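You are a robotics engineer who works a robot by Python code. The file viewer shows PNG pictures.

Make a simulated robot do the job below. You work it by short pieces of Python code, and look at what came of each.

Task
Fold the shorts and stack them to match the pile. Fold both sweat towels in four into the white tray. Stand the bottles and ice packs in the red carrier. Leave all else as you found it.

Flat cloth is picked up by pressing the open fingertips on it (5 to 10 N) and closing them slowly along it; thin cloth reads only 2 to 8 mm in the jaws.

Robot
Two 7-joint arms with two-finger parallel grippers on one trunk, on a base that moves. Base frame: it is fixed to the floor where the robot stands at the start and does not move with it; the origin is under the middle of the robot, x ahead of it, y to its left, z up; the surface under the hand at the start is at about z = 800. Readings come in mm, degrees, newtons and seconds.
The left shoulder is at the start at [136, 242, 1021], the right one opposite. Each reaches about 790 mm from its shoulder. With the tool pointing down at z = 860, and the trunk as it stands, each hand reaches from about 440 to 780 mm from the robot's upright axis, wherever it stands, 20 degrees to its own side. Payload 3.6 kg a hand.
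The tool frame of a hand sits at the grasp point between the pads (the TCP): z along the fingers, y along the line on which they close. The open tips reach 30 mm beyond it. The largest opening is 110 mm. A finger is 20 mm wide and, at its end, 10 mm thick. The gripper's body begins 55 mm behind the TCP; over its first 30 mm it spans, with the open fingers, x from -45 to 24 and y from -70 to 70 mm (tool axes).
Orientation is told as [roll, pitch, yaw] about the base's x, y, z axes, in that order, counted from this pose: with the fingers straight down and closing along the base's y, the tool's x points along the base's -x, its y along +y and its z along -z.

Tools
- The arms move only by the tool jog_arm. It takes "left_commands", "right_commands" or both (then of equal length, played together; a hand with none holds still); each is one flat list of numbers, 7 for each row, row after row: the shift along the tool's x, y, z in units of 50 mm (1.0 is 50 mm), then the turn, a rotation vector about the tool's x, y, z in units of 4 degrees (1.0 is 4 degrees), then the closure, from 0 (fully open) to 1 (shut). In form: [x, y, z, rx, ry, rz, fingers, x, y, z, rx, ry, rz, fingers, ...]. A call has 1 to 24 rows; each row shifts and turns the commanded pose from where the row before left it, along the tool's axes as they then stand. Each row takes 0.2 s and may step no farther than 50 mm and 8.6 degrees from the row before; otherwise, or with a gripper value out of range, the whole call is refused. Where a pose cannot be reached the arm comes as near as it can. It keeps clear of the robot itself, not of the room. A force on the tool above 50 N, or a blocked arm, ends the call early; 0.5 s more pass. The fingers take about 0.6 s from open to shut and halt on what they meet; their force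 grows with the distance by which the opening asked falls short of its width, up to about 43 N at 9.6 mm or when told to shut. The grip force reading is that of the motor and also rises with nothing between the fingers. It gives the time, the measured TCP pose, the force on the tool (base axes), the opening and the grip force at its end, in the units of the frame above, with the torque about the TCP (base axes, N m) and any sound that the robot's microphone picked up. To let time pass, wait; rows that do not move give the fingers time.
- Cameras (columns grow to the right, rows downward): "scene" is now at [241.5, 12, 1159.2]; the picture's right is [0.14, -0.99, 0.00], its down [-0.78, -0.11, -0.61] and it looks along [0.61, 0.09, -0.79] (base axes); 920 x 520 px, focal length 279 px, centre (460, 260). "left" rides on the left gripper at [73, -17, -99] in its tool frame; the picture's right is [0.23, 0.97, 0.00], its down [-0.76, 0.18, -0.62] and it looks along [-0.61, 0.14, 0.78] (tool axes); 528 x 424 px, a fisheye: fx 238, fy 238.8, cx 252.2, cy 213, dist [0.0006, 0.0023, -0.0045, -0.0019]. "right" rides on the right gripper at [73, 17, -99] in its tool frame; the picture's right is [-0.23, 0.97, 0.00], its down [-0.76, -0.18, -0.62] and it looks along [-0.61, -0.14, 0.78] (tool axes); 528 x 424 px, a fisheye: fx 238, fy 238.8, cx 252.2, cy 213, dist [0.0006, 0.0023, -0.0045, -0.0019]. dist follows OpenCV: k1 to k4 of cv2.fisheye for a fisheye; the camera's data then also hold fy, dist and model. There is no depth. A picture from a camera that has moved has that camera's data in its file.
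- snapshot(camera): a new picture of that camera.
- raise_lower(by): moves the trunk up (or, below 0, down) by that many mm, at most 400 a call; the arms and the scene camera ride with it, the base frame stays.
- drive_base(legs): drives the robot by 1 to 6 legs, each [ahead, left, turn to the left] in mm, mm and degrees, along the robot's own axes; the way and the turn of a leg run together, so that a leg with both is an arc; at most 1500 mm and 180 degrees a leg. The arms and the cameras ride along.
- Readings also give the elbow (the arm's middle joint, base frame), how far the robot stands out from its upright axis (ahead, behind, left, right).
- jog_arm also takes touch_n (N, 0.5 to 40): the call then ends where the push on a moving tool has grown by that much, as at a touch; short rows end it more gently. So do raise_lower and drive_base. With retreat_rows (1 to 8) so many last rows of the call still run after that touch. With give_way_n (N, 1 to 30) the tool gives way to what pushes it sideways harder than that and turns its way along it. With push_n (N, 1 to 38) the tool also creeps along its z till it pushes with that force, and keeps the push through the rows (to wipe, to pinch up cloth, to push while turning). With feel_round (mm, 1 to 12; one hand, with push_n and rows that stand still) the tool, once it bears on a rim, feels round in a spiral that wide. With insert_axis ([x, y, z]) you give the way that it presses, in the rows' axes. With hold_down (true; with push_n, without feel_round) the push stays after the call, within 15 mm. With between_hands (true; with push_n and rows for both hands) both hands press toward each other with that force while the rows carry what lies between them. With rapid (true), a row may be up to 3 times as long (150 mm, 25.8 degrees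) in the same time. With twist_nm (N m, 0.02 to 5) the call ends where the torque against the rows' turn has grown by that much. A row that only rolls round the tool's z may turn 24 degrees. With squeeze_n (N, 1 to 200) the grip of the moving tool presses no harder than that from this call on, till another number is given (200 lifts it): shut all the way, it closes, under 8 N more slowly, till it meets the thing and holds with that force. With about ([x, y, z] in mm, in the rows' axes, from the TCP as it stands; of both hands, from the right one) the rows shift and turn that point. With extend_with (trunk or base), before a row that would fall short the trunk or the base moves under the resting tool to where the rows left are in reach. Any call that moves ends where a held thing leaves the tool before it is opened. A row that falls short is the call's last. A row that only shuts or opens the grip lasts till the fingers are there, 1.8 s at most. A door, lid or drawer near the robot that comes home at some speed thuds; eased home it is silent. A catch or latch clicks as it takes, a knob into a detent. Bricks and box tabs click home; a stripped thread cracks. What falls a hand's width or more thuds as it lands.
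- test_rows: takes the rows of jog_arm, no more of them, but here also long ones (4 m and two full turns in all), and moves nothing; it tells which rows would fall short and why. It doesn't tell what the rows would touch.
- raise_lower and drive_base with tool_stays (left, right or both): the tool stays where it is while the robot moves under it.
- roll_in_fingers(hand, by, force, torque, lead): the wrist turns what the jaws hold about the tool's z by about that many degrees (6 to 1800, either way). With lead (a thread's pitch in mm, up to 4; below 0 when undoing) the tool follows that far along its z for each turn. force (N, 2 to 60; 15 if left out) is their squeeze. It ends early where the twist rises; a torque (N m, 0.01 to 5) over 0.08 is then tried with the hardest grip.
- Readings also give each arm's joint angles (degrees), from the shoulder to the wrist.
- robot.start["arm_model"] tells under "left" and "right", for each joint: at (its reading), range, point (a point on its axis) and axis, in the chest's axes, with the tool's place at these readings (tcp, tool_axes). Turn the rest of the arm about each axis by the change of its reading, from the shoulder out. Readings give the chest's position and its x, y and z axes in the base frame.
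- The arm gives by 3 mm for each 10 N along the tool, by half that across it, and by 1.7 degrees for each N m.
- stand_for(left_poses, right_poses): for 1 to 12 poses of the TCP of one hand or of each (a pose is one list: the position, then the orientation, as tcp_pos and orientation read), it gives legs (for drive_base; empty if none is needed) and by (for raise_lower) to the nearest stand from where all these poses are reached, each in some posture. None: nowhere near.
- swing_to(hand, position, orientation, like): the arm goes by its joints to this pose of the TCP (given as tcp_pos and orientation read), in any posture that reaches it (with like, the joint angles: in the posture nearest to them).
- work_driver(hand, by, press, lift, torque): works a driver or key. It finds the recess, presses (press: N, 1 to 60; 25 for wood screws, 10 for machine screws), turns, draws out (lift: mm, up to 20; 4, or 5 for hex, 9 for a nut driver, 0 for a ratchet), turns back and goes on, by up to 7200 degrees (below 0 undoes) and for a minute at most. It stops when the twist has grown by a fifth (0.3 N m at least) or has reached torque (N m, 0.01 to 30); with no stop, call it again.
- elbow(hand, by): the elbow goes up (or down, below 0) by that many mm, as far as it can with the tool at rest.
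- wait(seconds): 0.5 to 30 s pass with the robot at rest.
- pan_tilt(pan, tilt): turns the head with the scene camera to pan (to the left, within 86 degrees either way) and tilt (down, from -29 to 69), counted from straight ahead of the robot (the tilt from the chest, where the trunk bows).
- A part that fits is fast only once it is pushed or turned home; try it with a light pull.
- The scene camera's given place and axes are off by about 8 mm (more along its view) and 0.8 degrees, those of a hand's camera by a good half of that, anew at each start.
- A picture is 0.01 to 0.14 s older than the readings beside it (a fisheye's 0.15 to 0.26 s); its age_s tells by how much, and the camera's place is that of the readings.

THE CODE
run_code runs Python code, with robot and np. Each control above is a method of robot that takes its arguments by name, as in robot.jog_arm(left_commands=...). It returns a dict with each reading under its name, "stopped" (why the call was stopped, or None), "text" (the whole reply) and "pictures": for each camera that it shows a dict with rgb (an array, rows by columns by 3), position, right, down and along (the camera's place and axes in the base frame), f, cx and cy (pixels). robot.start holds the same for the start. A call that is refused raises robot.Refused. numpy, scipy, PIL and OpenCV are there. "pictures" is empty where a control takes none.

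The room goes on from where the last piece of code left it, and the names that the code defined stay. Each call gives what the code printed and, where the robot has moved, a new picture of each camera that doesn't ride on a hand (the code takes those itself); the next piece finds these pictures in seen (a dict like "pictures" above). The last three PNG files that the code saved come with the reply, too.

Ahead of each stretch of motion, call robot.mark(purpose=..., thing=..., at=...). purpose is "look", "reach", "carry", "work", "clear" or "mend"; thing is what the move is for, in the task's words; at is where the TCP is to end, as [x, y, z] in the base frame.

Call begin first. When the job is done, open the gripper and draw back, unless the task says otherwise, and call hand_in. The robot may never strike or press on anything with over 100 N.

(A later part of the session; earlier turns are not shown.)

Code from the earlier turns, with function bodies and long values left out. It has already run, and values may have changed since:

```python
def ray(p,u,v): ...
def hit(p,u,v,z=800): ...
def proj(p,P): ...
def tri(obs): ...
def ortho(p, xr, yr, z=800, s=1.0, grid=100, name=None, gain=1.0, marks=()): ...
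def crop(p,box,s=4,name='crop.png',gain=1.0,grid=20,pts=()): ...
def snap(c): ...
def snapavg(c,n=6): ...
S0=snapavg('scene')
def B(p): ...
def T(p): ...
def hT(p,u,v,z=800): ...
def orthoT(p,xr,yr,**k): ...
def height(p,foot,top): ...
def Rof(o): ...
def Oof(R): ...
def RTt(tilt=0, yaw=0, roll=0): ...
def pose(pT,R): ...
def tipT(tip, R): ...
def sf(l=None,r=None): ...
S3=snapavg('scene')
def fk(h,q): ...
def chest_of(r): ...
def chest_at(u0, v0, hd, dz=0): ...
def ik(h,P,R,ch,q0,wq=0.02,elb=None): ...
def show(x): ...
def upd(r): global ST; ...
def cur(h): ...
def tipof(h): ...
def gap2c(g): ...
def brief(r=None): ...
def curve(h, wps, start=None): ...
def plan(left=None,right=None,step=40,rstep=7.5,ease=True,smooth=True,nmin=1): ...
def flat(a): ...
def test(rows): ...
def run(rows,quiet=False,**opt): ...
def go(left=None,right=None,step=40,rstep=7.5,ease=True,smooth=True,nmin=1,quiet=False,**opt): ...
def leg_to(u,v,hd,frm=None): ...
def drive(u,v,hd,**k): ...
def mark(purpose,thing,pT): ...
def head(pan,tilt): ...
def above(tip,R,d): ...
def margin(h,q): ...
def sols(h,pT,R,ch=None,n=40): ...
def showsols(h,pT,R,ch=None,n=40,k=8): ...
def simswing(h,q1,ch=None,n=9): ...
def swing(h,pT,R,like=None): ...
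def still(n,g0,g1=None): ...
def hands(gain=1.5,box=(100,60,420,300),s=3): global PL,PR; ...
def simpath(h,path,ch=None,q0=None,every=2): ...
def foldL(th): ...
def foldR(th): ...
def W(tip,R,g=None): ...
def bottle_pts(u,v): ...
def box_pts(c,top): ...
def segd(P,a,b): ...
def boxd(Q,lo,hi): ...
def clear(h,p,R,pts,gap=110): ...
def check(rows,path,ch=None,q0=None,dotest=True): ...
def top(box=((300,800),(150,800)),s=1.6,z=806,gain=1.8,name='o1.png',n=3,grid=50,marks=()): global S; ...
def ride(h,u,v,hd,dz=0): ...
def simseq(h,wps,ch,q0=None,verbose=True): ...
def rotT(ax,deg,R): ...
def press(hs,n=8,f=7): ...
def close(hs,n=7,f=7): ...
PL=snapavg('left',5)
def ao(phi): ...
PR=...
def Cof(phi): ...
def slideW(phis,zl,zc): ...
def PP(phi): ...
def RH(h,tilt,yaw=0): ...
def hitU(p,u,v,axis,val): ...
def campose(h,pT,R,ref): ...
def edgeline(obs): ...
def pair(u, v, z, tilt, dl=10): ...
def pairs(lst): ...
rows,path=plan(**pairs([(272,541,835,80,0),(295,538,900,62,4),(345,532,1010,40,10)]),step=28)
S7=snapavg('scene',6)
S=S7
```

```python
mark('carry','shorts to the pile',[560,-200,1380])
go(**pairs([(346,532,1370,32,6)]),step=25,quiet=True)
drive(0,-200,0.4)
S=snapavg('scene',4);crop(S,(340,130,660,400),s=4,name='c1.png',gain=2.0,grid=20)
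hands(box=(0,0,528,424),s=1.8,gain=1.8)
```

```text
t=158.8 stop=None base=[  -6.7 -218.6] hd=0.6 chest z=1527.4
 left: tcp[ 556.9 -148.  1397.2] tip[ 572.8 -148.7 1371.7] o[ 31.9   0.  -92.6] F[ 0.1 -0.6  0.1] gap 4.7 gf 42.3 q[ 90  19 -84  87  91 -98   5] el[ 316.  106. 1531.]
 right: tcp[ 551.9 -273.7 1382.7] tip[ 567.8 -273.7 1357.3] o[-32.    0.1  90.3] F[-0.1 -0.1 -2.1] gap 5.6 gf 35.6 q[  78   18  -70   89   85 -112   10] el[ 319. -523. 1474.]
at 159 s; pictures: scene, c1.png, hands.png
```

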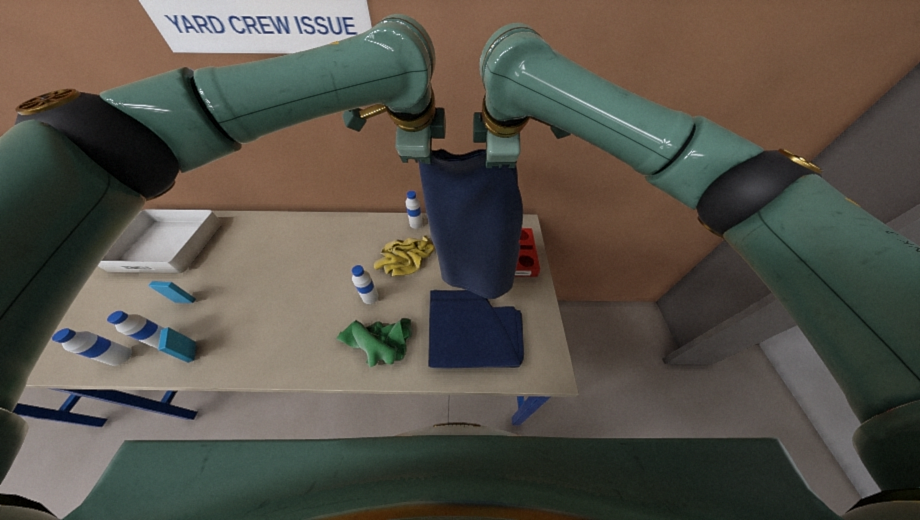

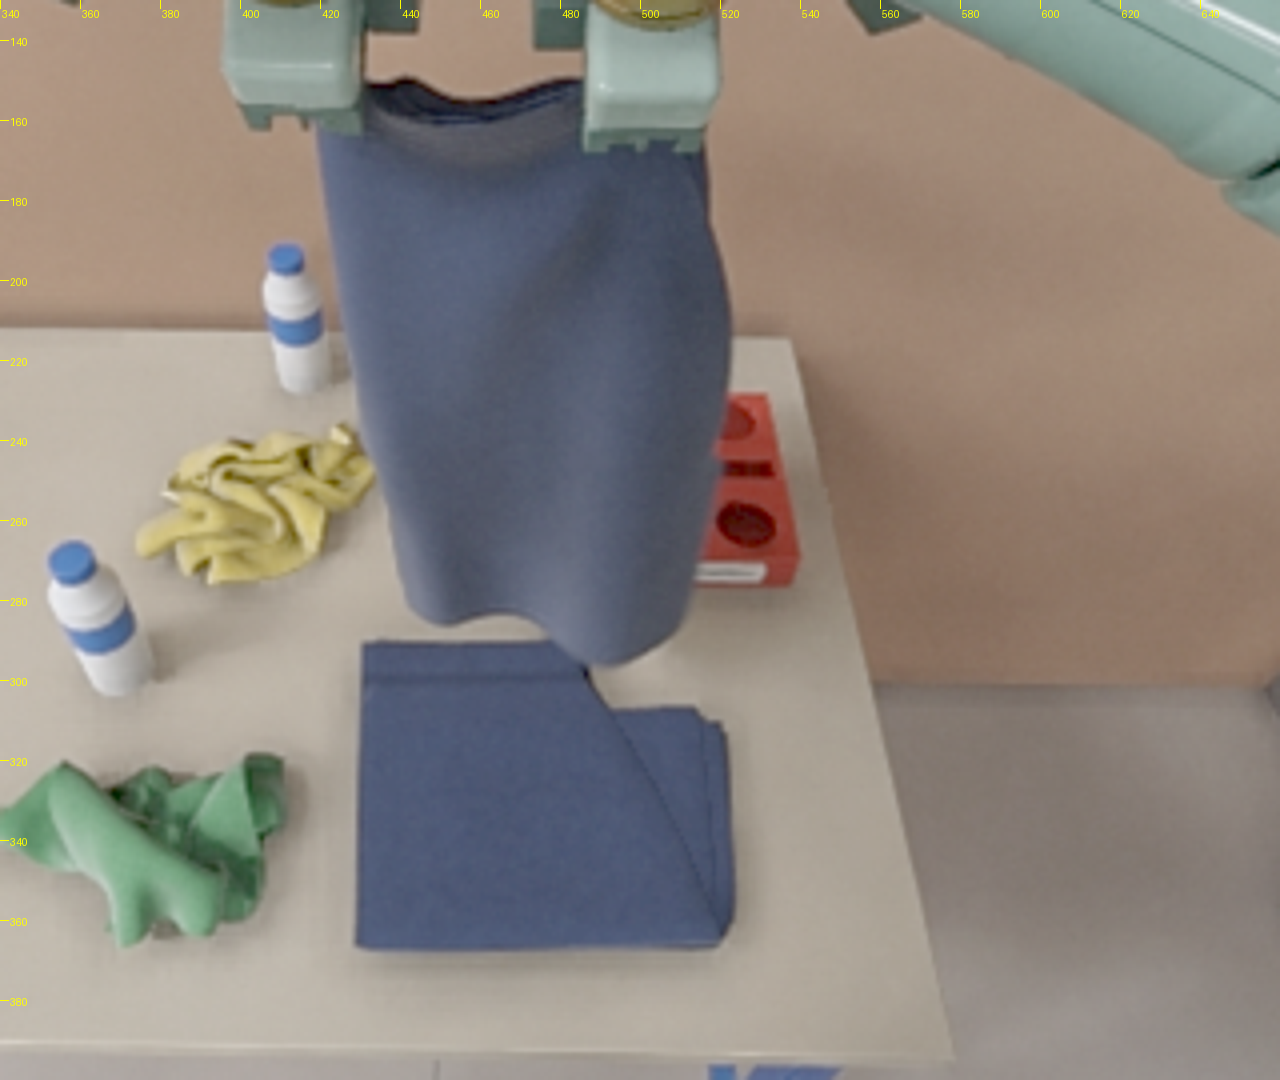

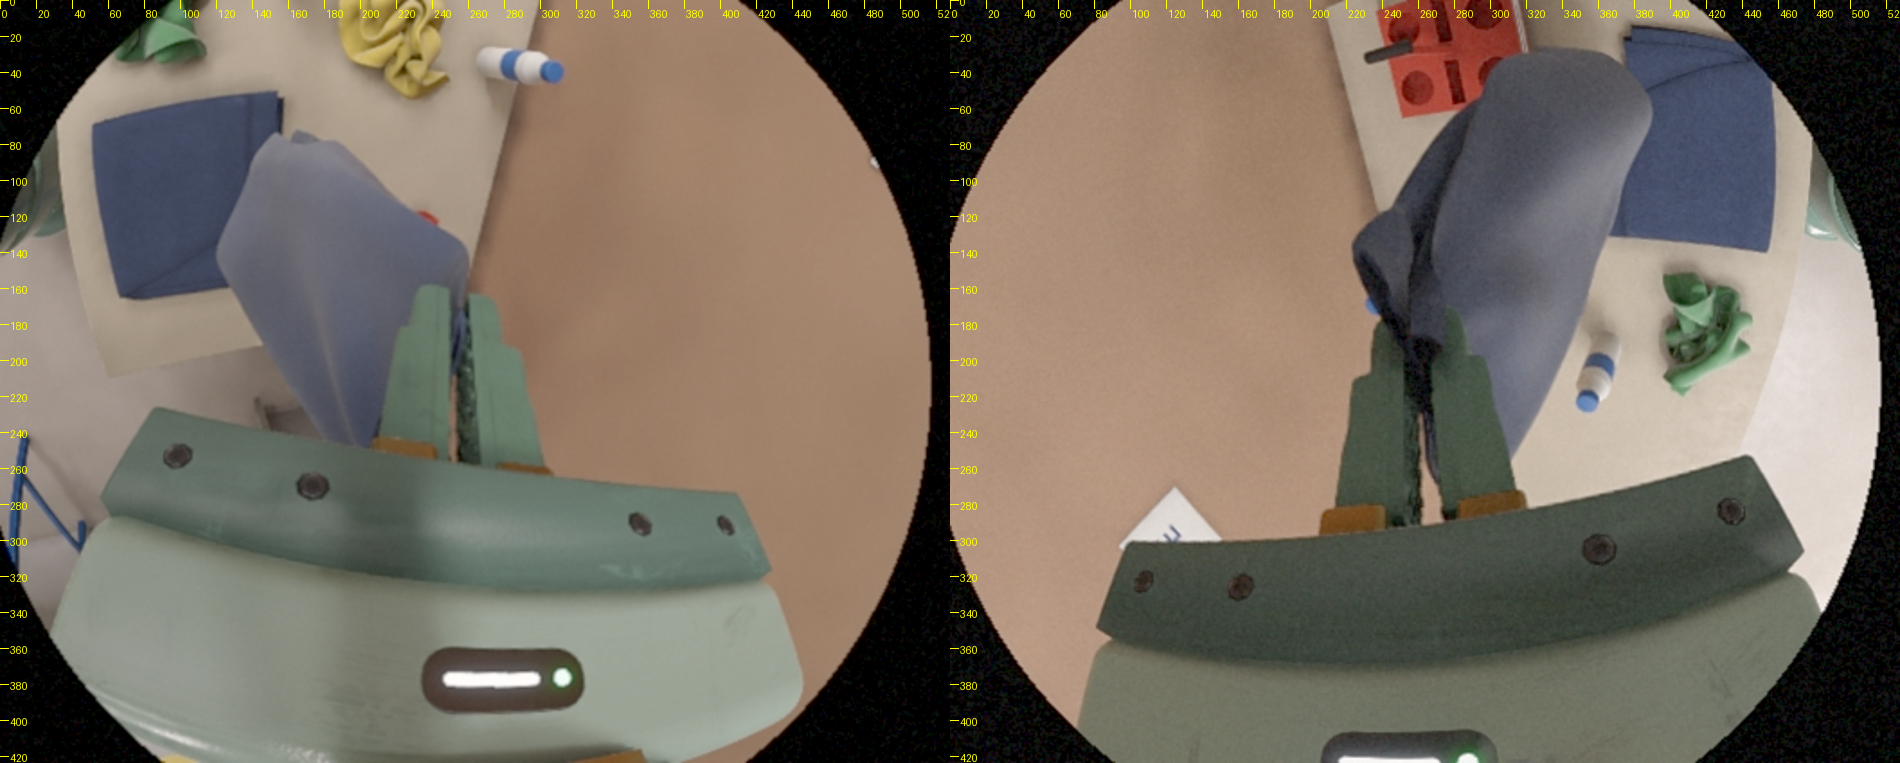

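```python
def pair(u,v,z,tilt,dl=6,w=133):
    return W([u,v,z],RH('left',tilt,-1),1.0),W([u-5,v-w,z-8-dl],RH('right',tilt,-1),1.0)
rows,path=plan(**pairs([(570,-134,1310,38),(545,-134,1262,40),(500,-134,1225,40)]),step=16)
if check(rows,path):
    mark('work','shorts, lay the legs on the pile',[330,-200,1090])
    run(rows)
    S=snapavg('scene',4);crop(S,(360,180,600,400),s=5,name='c1.png',gain=2.0,grid=20)
    hands(box=(0,0,528,424),s=1.8,gain=1.8)
```

```text
left n 13 clear (347, 'b1/fing', 12) ik err 0.0 margin 37 q [ 73.  27. -94. 107.  59. -94.  25.] elb [ 289.  146. 1437.]
  right n 13 clear (356, 'carrier/fing', 8) ik err 0.0 margin 39 q [  60.   22.  -82.  105.   55. -105.   24.] elb [ 279. -544. 1379.]
  every row is in reach
t=165.2 stop=None base=[  -6.7 -218.7] hd=0.6 chest z=1527.5
 left: tcp[ 480.9 -135.3 1247.8] tip[ 500.2 -135.7 1224.8] o[ 40.   -0.2 -91.1] F[ 0.5 -2.3 -0.6] gap 4.7 gf 42.9 q[ 72  27 -94 107  59 -94  25] el[ 289.  145. 1436.]
 right: tcp[ 476.  -267.7 1233.6] tip[ 495.3 -268.  1210.6] o[-40.   0.  89.] F[-0.2  1.5 -0.7] gap 5.6 gf 35.4 q[  59   22  -81  105   55 -105   24] el[ 278. -545. 1376.]
 left joints allow a turn about the tool's z of: [220.0, -200.0] | right joints allow a turn about the tool's z of: [200.0, -230.0]
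at 166 s; pictures: scene, c1.png, hands.png
```

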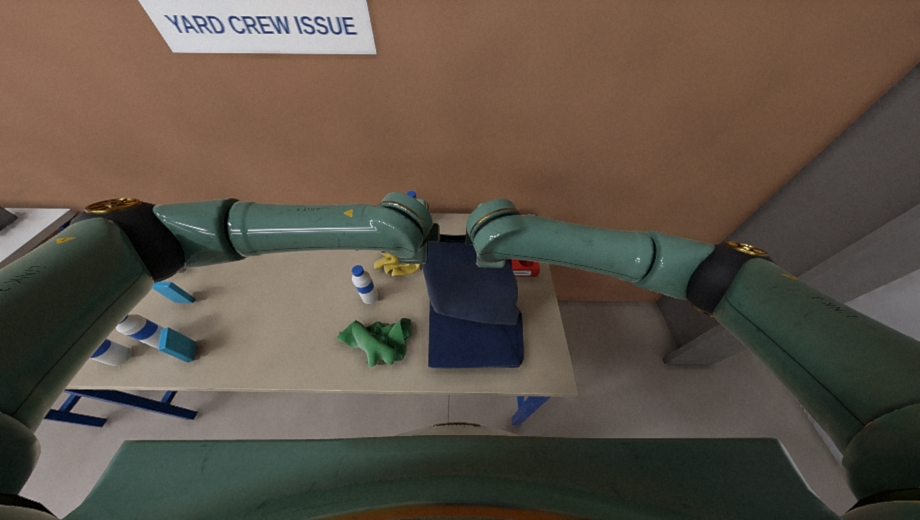

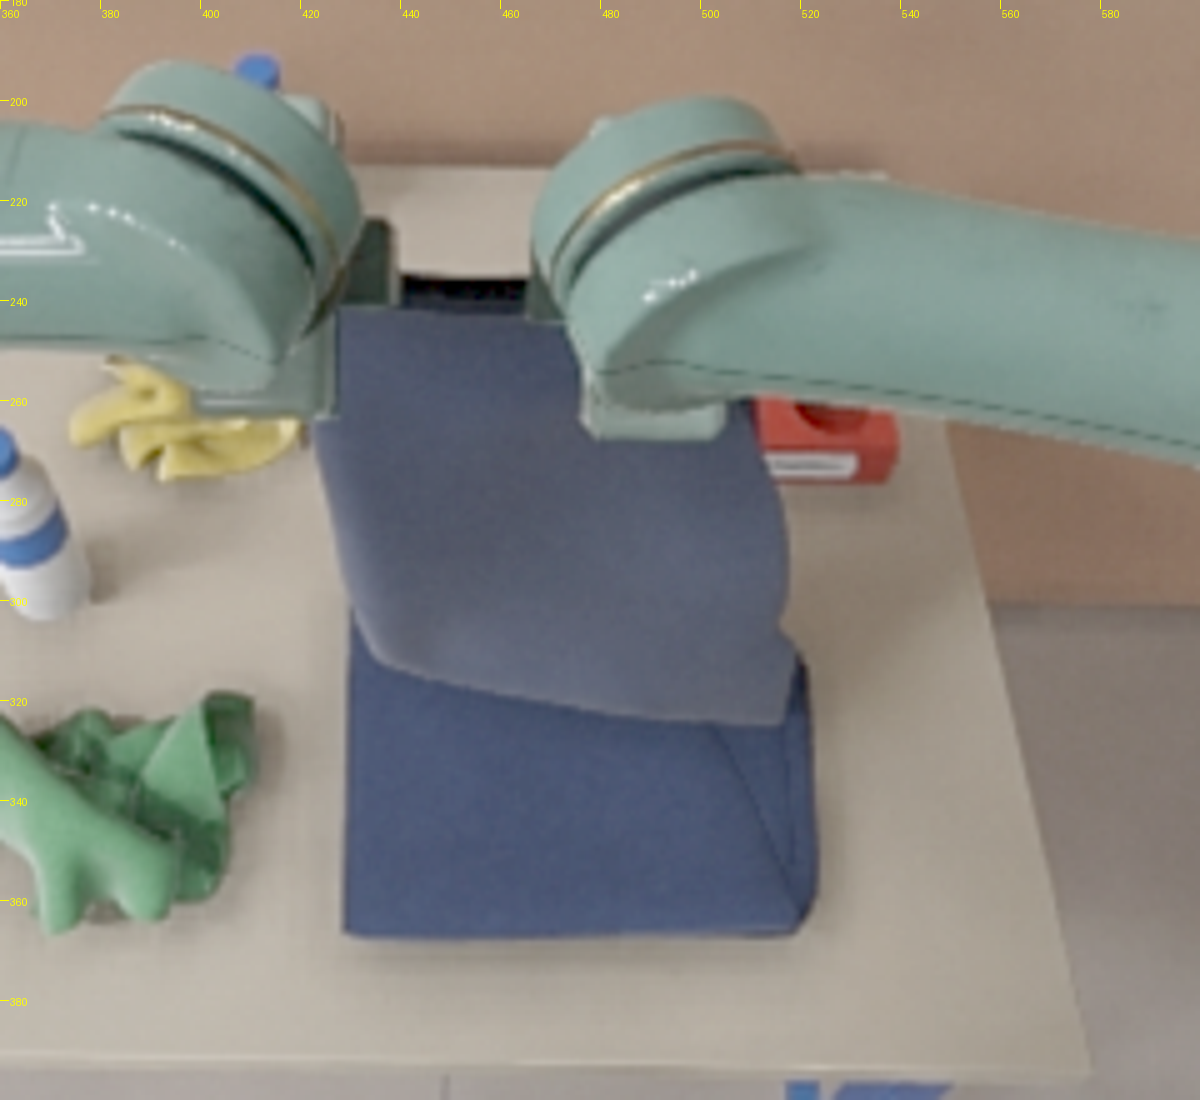

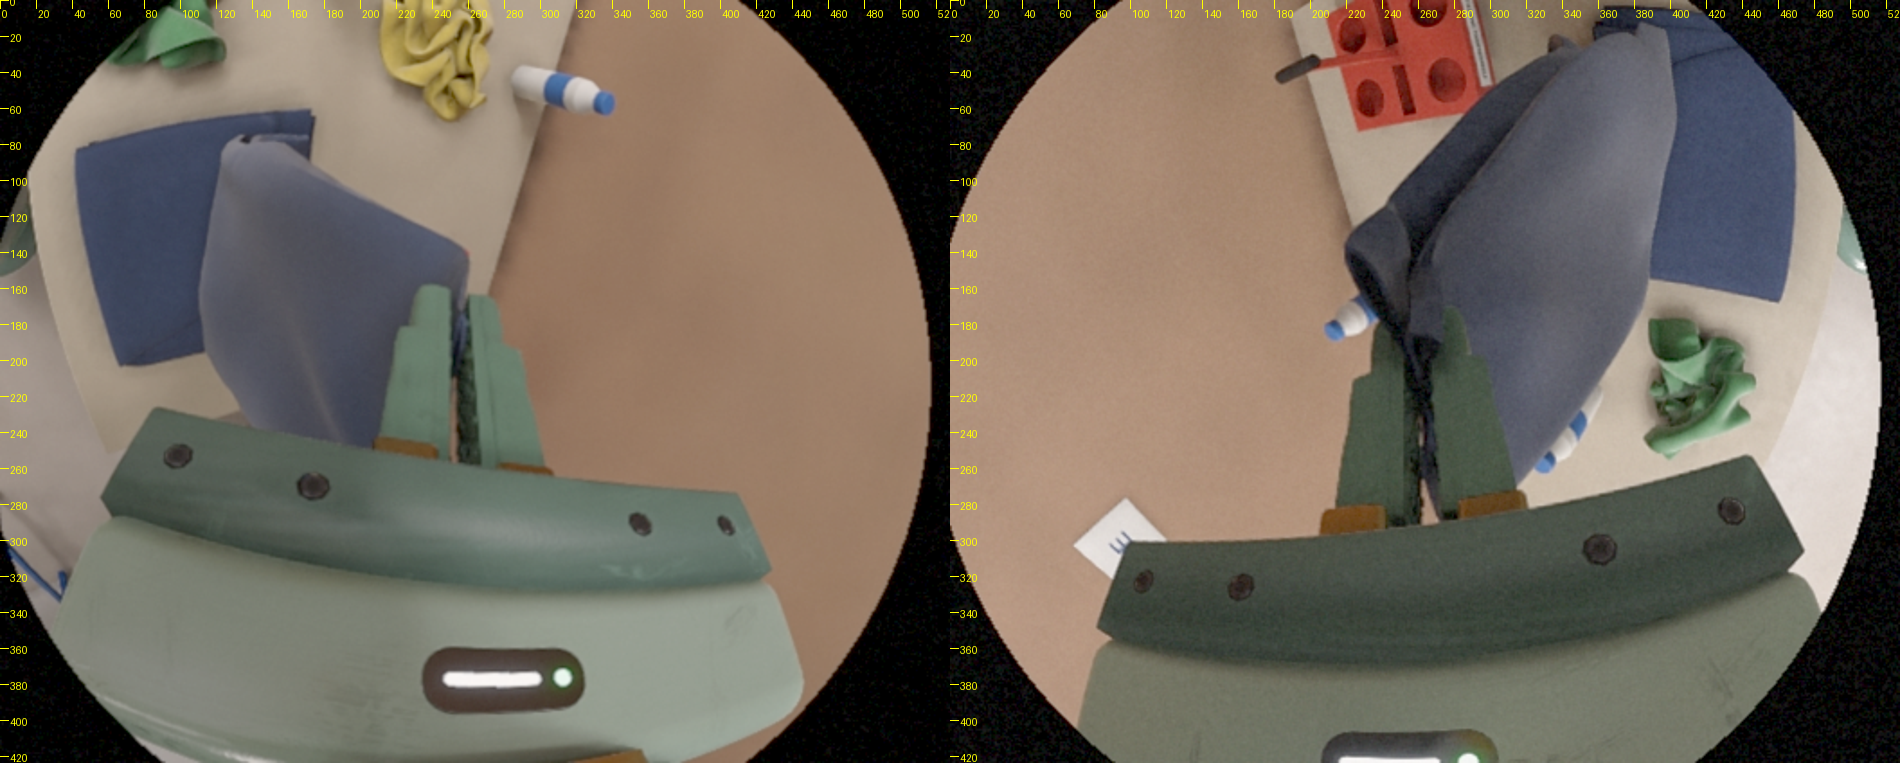

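```python
print('L hem',hT(PL,168,76,828),'pile waist corner',hT(PL,172,61,822),'pile fold corner',hT(PL,42,83,818))
print('R hem',hT(PR,335,20,815),'pile hem',hT(PR,357,15,815))
rows,path=plan(**pairs([(430,-134,1172,30),(380,-134,1125,18),(338,-134,1078,8)]),step=18)
if check(rows,path):
    run(rows)
    S=snapavg('scene',4);crop(S,(360,200,600,420),s=5,name='c1.png',gain=2.0,grid=20)
    hands(box=(0,0,528,424),s=1.8,gain=1.8)
```

```text
L hem [ 601.3 -141.8  828. ] pile waist corner [ 608.7 -109.7  822. ] pile fold corner [ 343.2 -124.6  818. ]
R hem [ 579.1 -385.5  815. ] pile hem [ 532.4 -391.6  815. ]
  left n 13 clear (336, 'b1/fing', 7) ik err 0.0 margin 32 q [  60.   26. -100.  106.   76.  -91.   24.] elb [ 262.  141. 1376.]
  right n 13 clear (365, 'carrier/fing', 0) ik err 0.0 margin 35 q [  46.   22.  -85.  103.   71. -103.   24.] elb [ 234. -546. 1319.]
  every row is in reach
t=169.3 stop=None base=[  -6.7 -218.7] hd=0.6 chest z=1527.4
 left: tcp[ 334.1 -133.9 1108.1] tip[ 338.4 -133.9 1078.4] o[  8.2   0.3 -91.1] F[ 0.5 -2.4 -0.6] gap 4.7 gf 43.0 q[  60   26 -100  106   76  -92   24] el[ 263.  141. 1377.]
 right: tcp[ 328.  -266.9 1093.6] tip[ 332.3 -266.8 1063.9] o[-8.2 -0.3 89. ] F[-0.3  2.3 -0.7] gap 5.6 gf 35.5 q[  46   23  -86  103   71 -103   25] el[ 234. -547. 1319.]
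 left joints allow a turn about the tool's z of: [200.0, -150.0] | right joints allow a turn about the tool's z of: [180.0, -200.0]
at 170 s; pictures: scene, c1.png, hands.png
```

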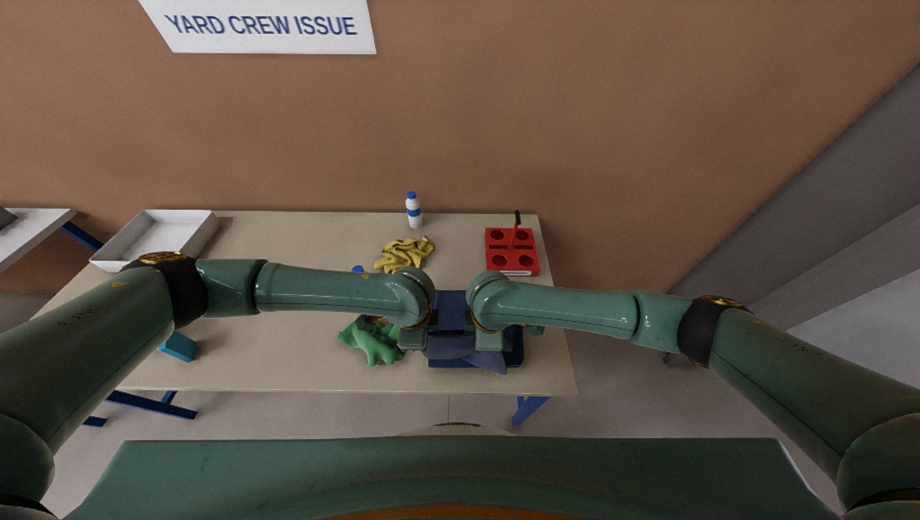

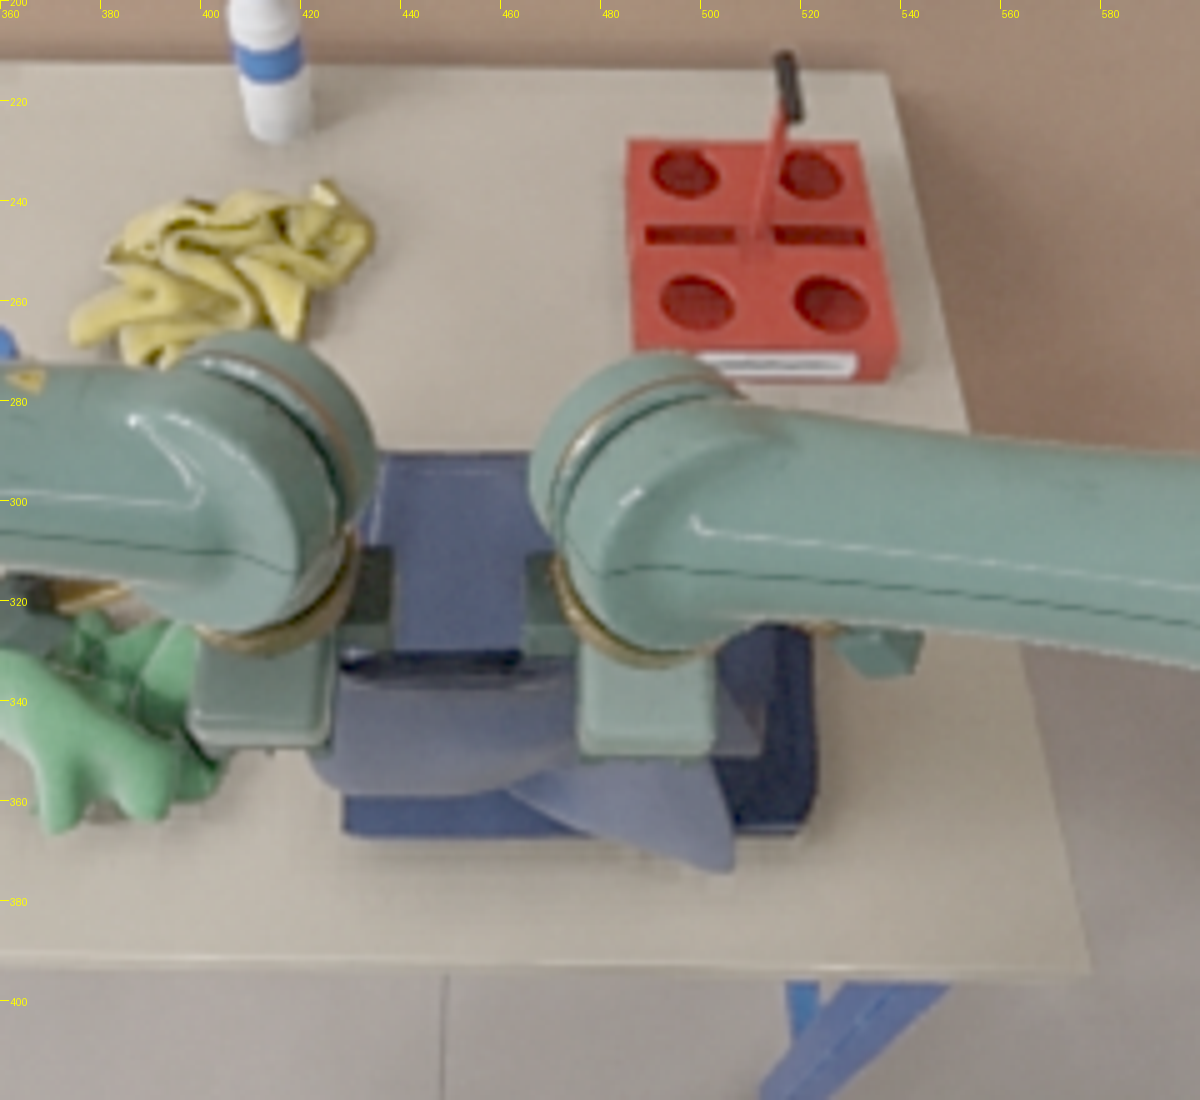

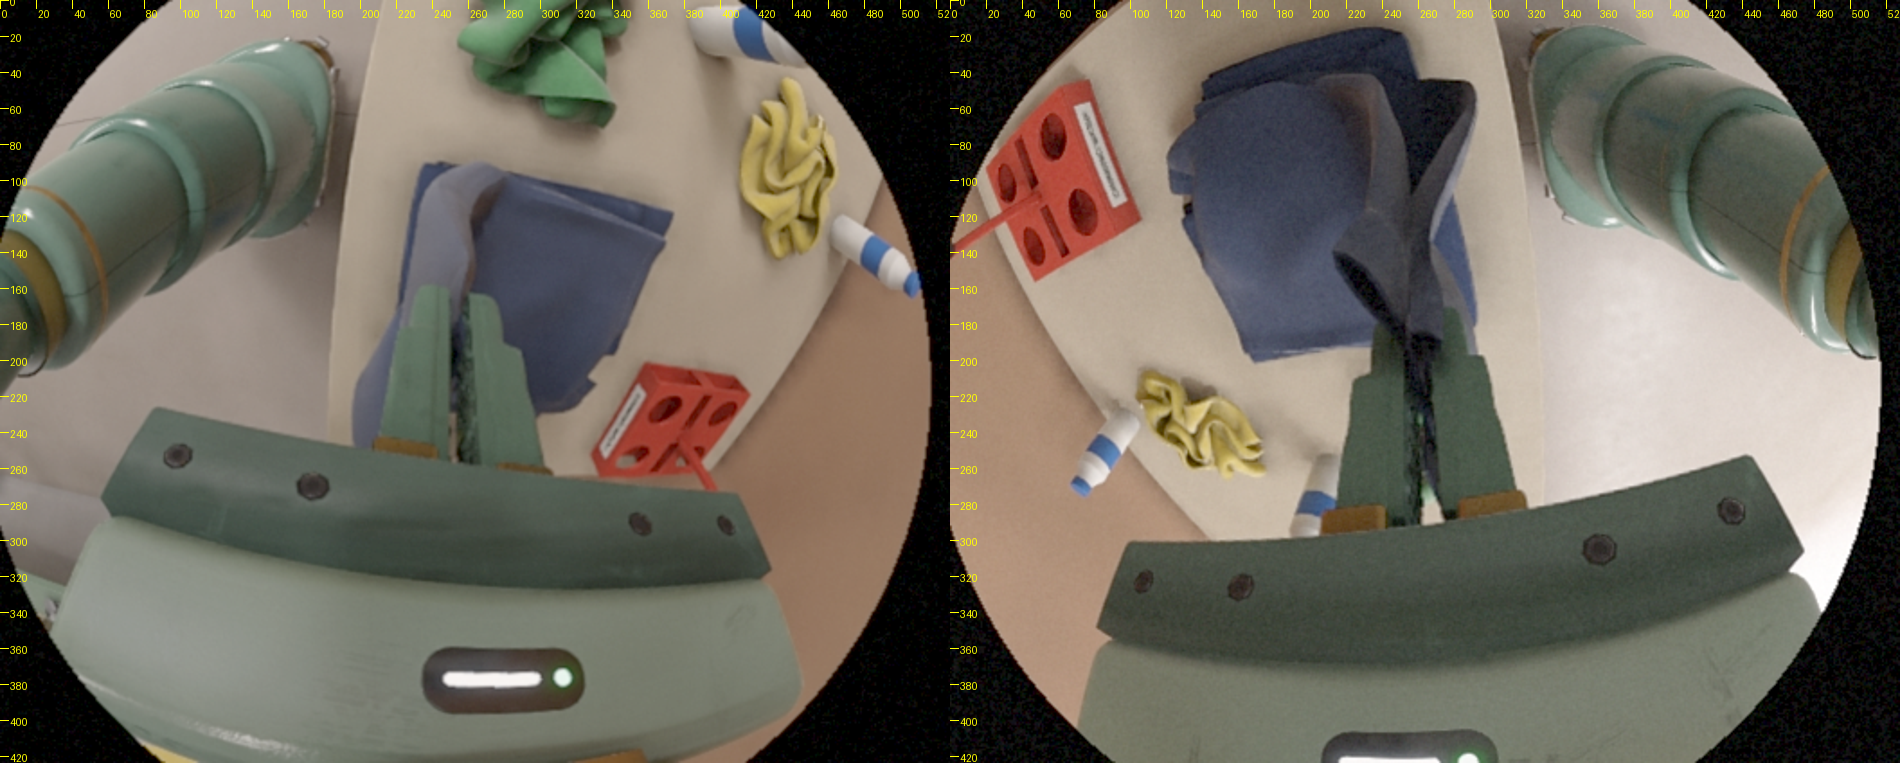

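```python
print('L hem',hT(PL,369,133,828),'pile waist corner',hT(PL,373.5,118,822),'pile fold corner',hT(PL,236,91,818))
orthoT(PL,(250,700),(-480,-40),s=2,z=826,gain=2.0,name='o1.png',grid=50);orthoT(PR,(250,700),(-480,-40),s=2,z=822,gain=2.0,name='o2.png',grid=50)
crop(PR,(110,0,310,210),s=5,gain=2.2,name='c1.png')
```

```text
L hem [ 609.6 -141.4  828. ] pile waist corner [ 610.7 -110.5  822. ] pile fold corner [ 346.7 -126.2  818. ]
at 170 s; pictures: o1.png, o2.png, c1.png
```

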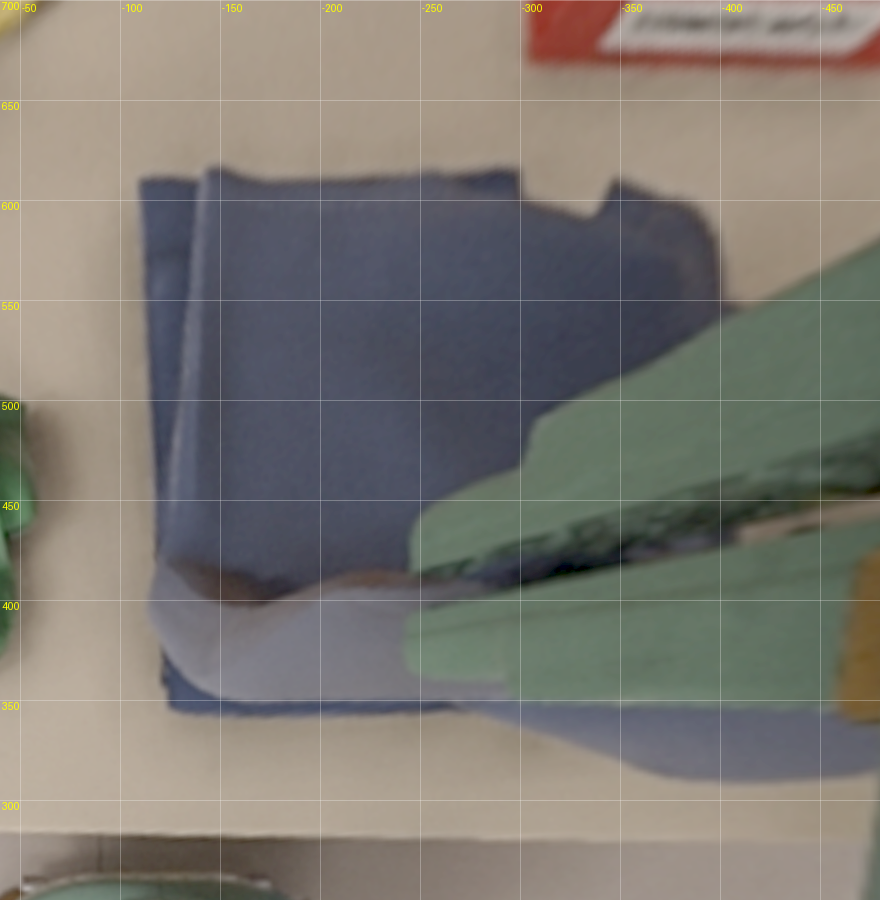

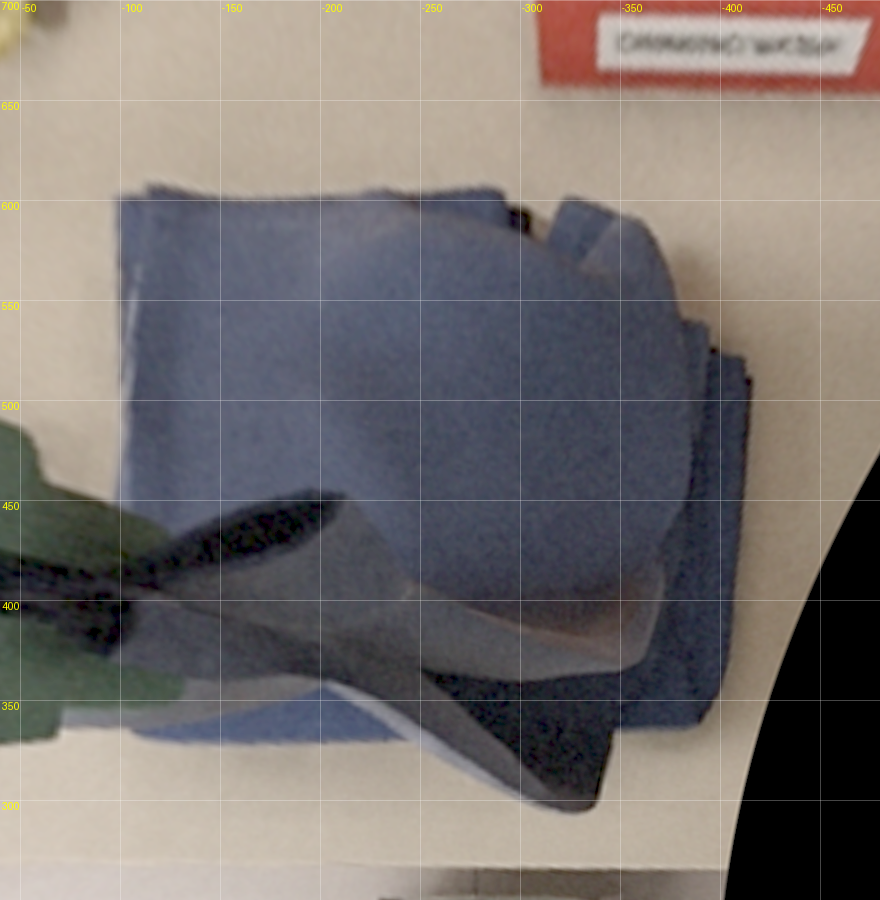

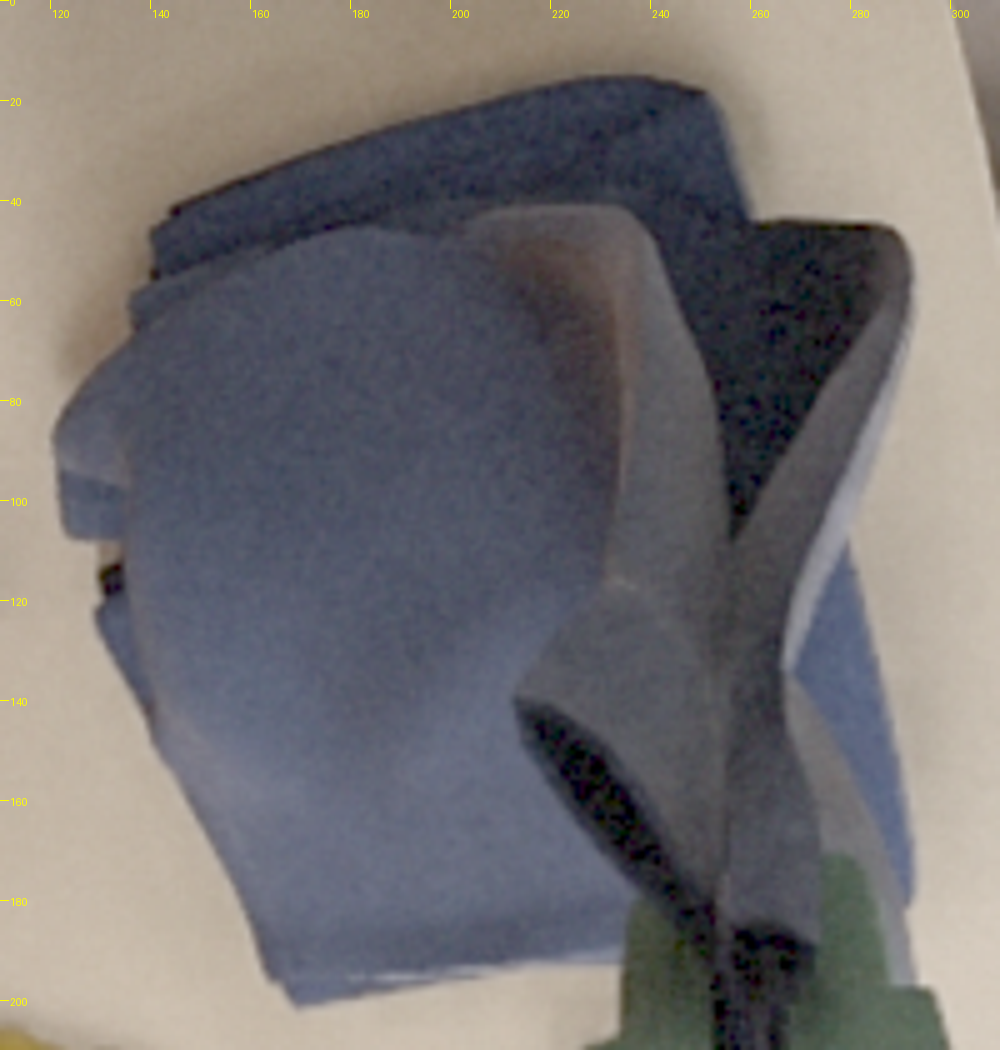

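```python
rows,path=plan(**pairs([(275,-134,1105,14)]),step=14)
if check(rows,path):
    run(rows)
    PL=snapavg('left',4);PR=snapavg('right',4)
    orthoT(PL,(250,700),(-480,-40),s=2,z=826,gain=2.0,name='o1.png',grid=50);orthoT(PR,(250,700),(-480,-40),s=2,z=822,gain=2.0,name='o2.png',grid=50)
    crop(PR,(90,0,310,220),s=4.5,gain=2.2,name='c1.png')
```

```text
left n 7 clear (347, 'b1/fing', 0) ik err 0.0 margin 21 q [  59.   28. -104.  123.   69. -104.   44.] elb [ 255.  149. 1372.]
  right n 7 clear (421, 'carrier/fing', 0) ik err 0.0 margin 25 q [  43.   24.  -91.  119.   67. -116.   43.] elb [ 220. -556. 1309.]
  every row is in reach
t=171.9 stop=None base=[  -6.7 -218.7] hd=0.6 chest z=1527.4
 left: tcp[ 267.4 -133.8 1134.2] tip[ 274.5 -133.9 1105.1] o[ 13.7   0.  -90.9] F[ 0.6 -1.6 -0.9] gap 4.7 gf 43.2 q[  59   28 -105  124   70 -104   44] el[ 255.  149. 1372.]
 right: tcp[ 262.9 -266.3 1120.7] tip[ 270.1 -266.5 1091.6] o[-13.8   0.2  89.1] F[ 0.1  1.3 -0.6] gap 5.6 gf 35.4 q[  43   24  -91  119   68 -116   44] el[ 222. -555. 1311.]
 left joints allow a turn about the tool's z of: [240.0, -190.0] | right joints allow a turn about the tool's z of: [180.0, -240.0]
at 172 s; pictures: scene, o1.png, o2.png, c1.png
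```

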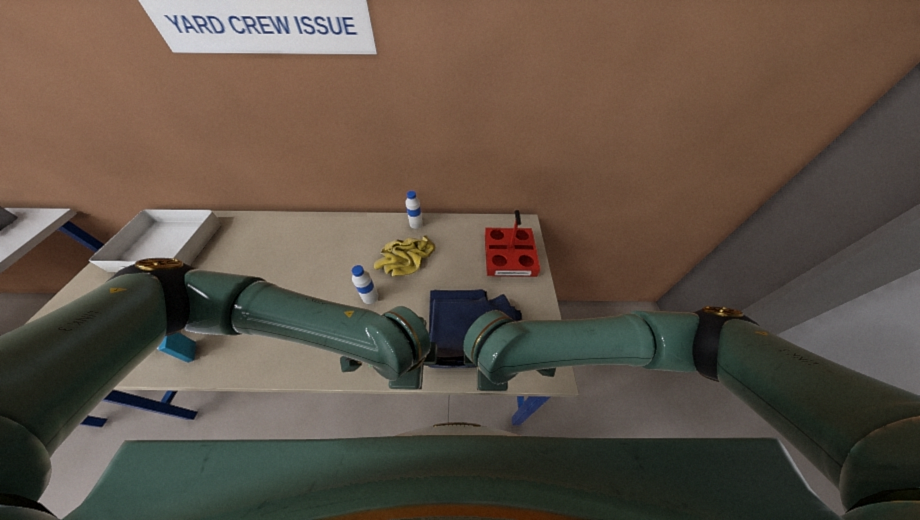

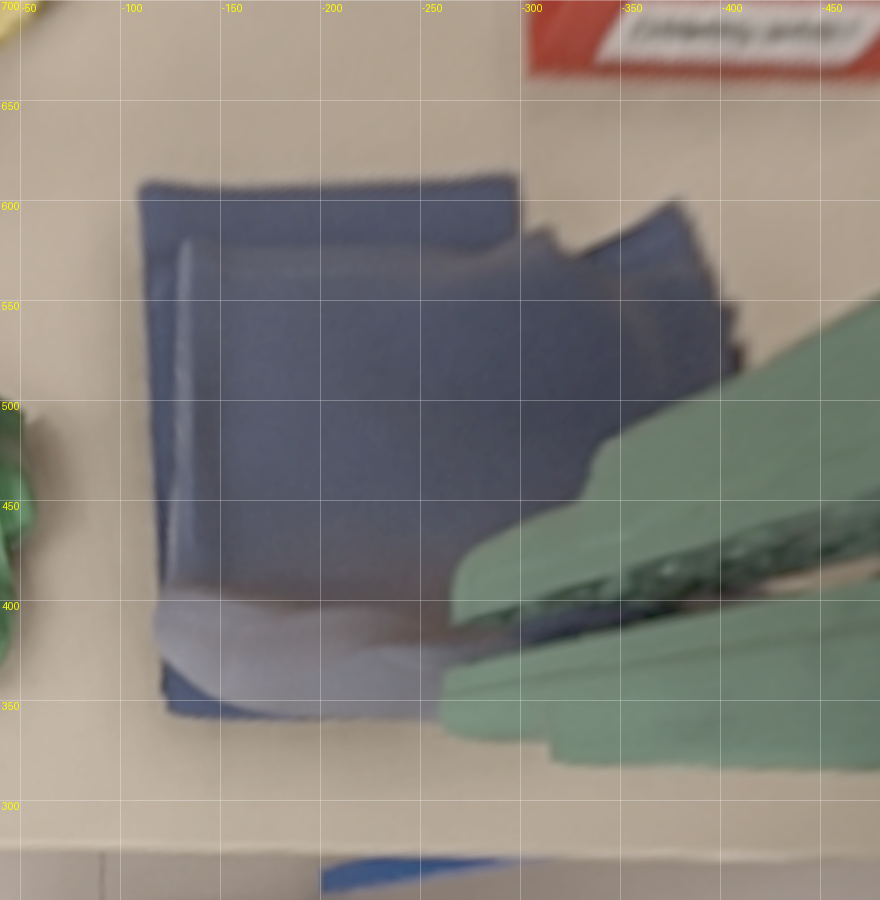

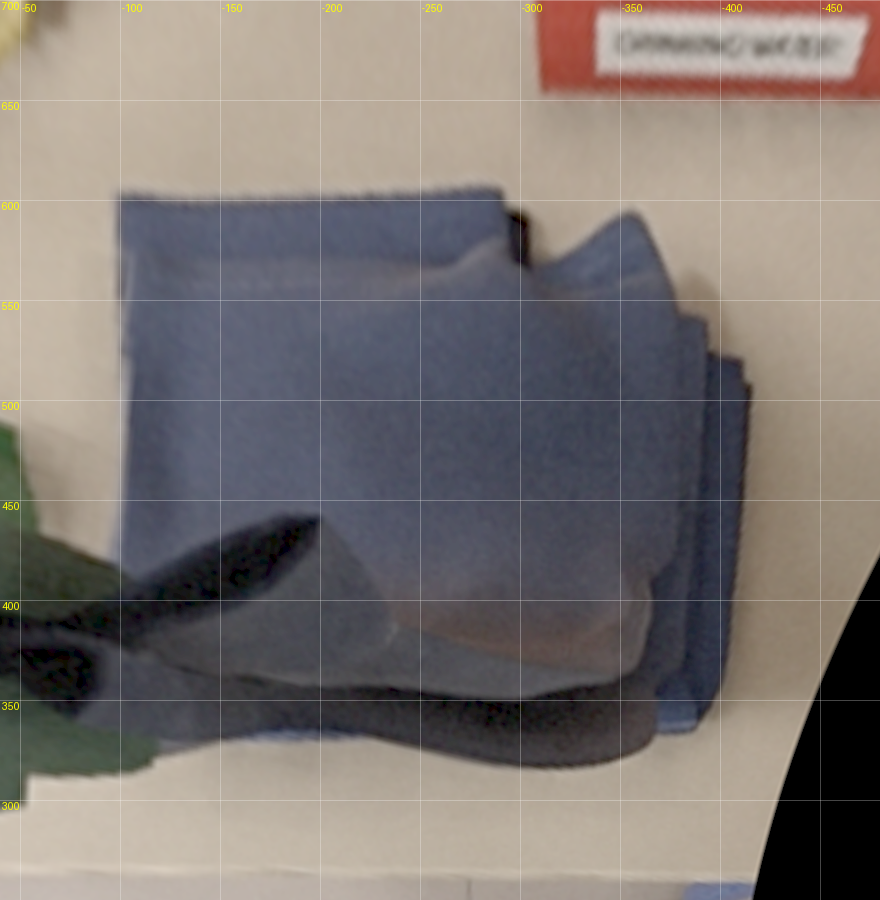

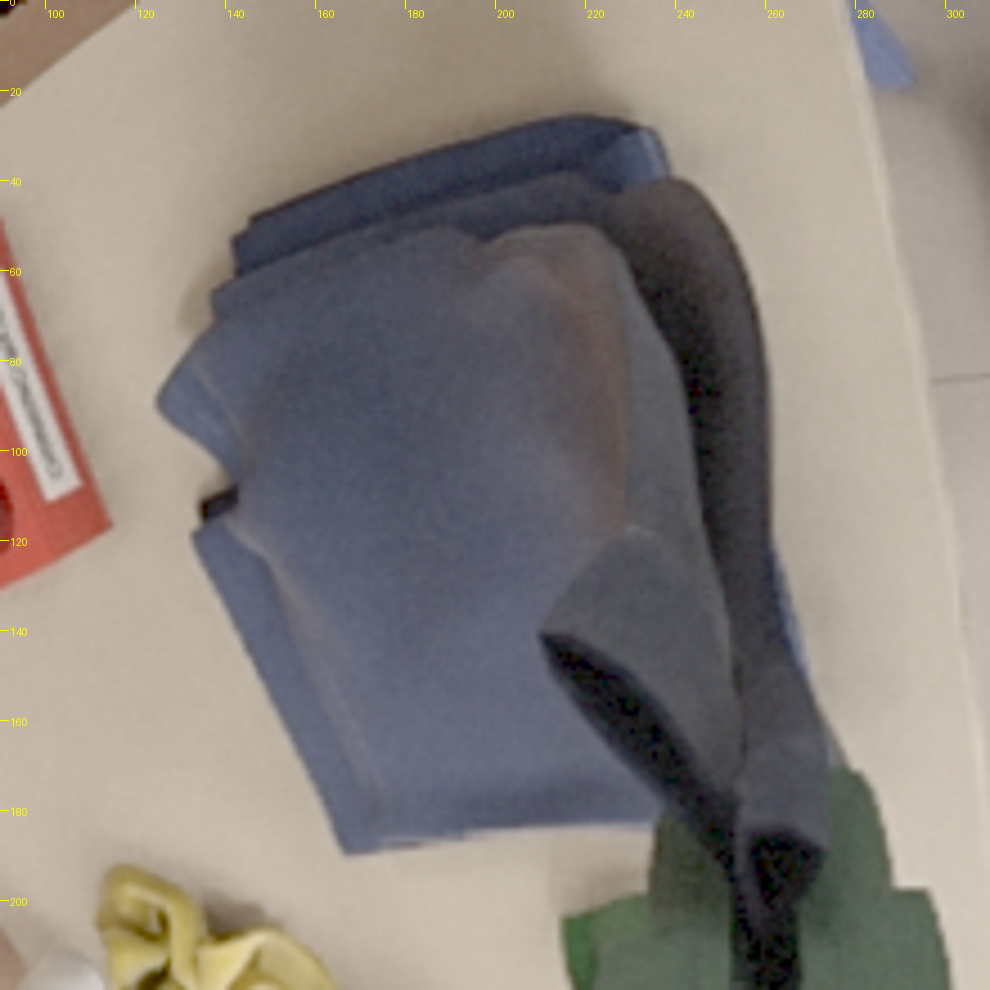

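```python
brief()
```

```text
t=171.9 stop=None base=[  -6.7 -218.7] hd=0.6 chest z=1527.4
 left: tcp[ 267.4 -133.8 1134.2] tip[ 274.5 -133.9 1105.1] o[ 13.7   0.  -90.9] F[ 0.6 -1.6 -0.9] gap 4.7 gf 43.2 q[  59   28 -105  124   70 -104   44] el[ 255.  149. 1372.]
 right: tcp[ 262.9 -266.3 1120.7] tip[ 270.1 -266.5 1091.6] o[-13.8   0.2  89.1] F[ 0.1  1.3 -0.6] gap 5.6 gf 35.4 q[  43   24  -91  119   68 -116   44] el[ 222. -555. 1311.]
 left joints allow a turn about the tool's z of: [240.0, -190.0] | right joints allow a turn about the tool's z of: [180.0, -240.0]
at 172 s; pictures: none, as the robot has not moved
```

```python
S=snapavg('scene',3)
crop(S,(280,100,680,440),s=3,name='c1.png',gain=1.6)
top(((280,750),(-480,0)),s=2.0,z=826)
hands(1.6,(0,0,528,424),1.6)
```

```text
at 172 s; pictures: c1.png, o1.png, hands.png
```

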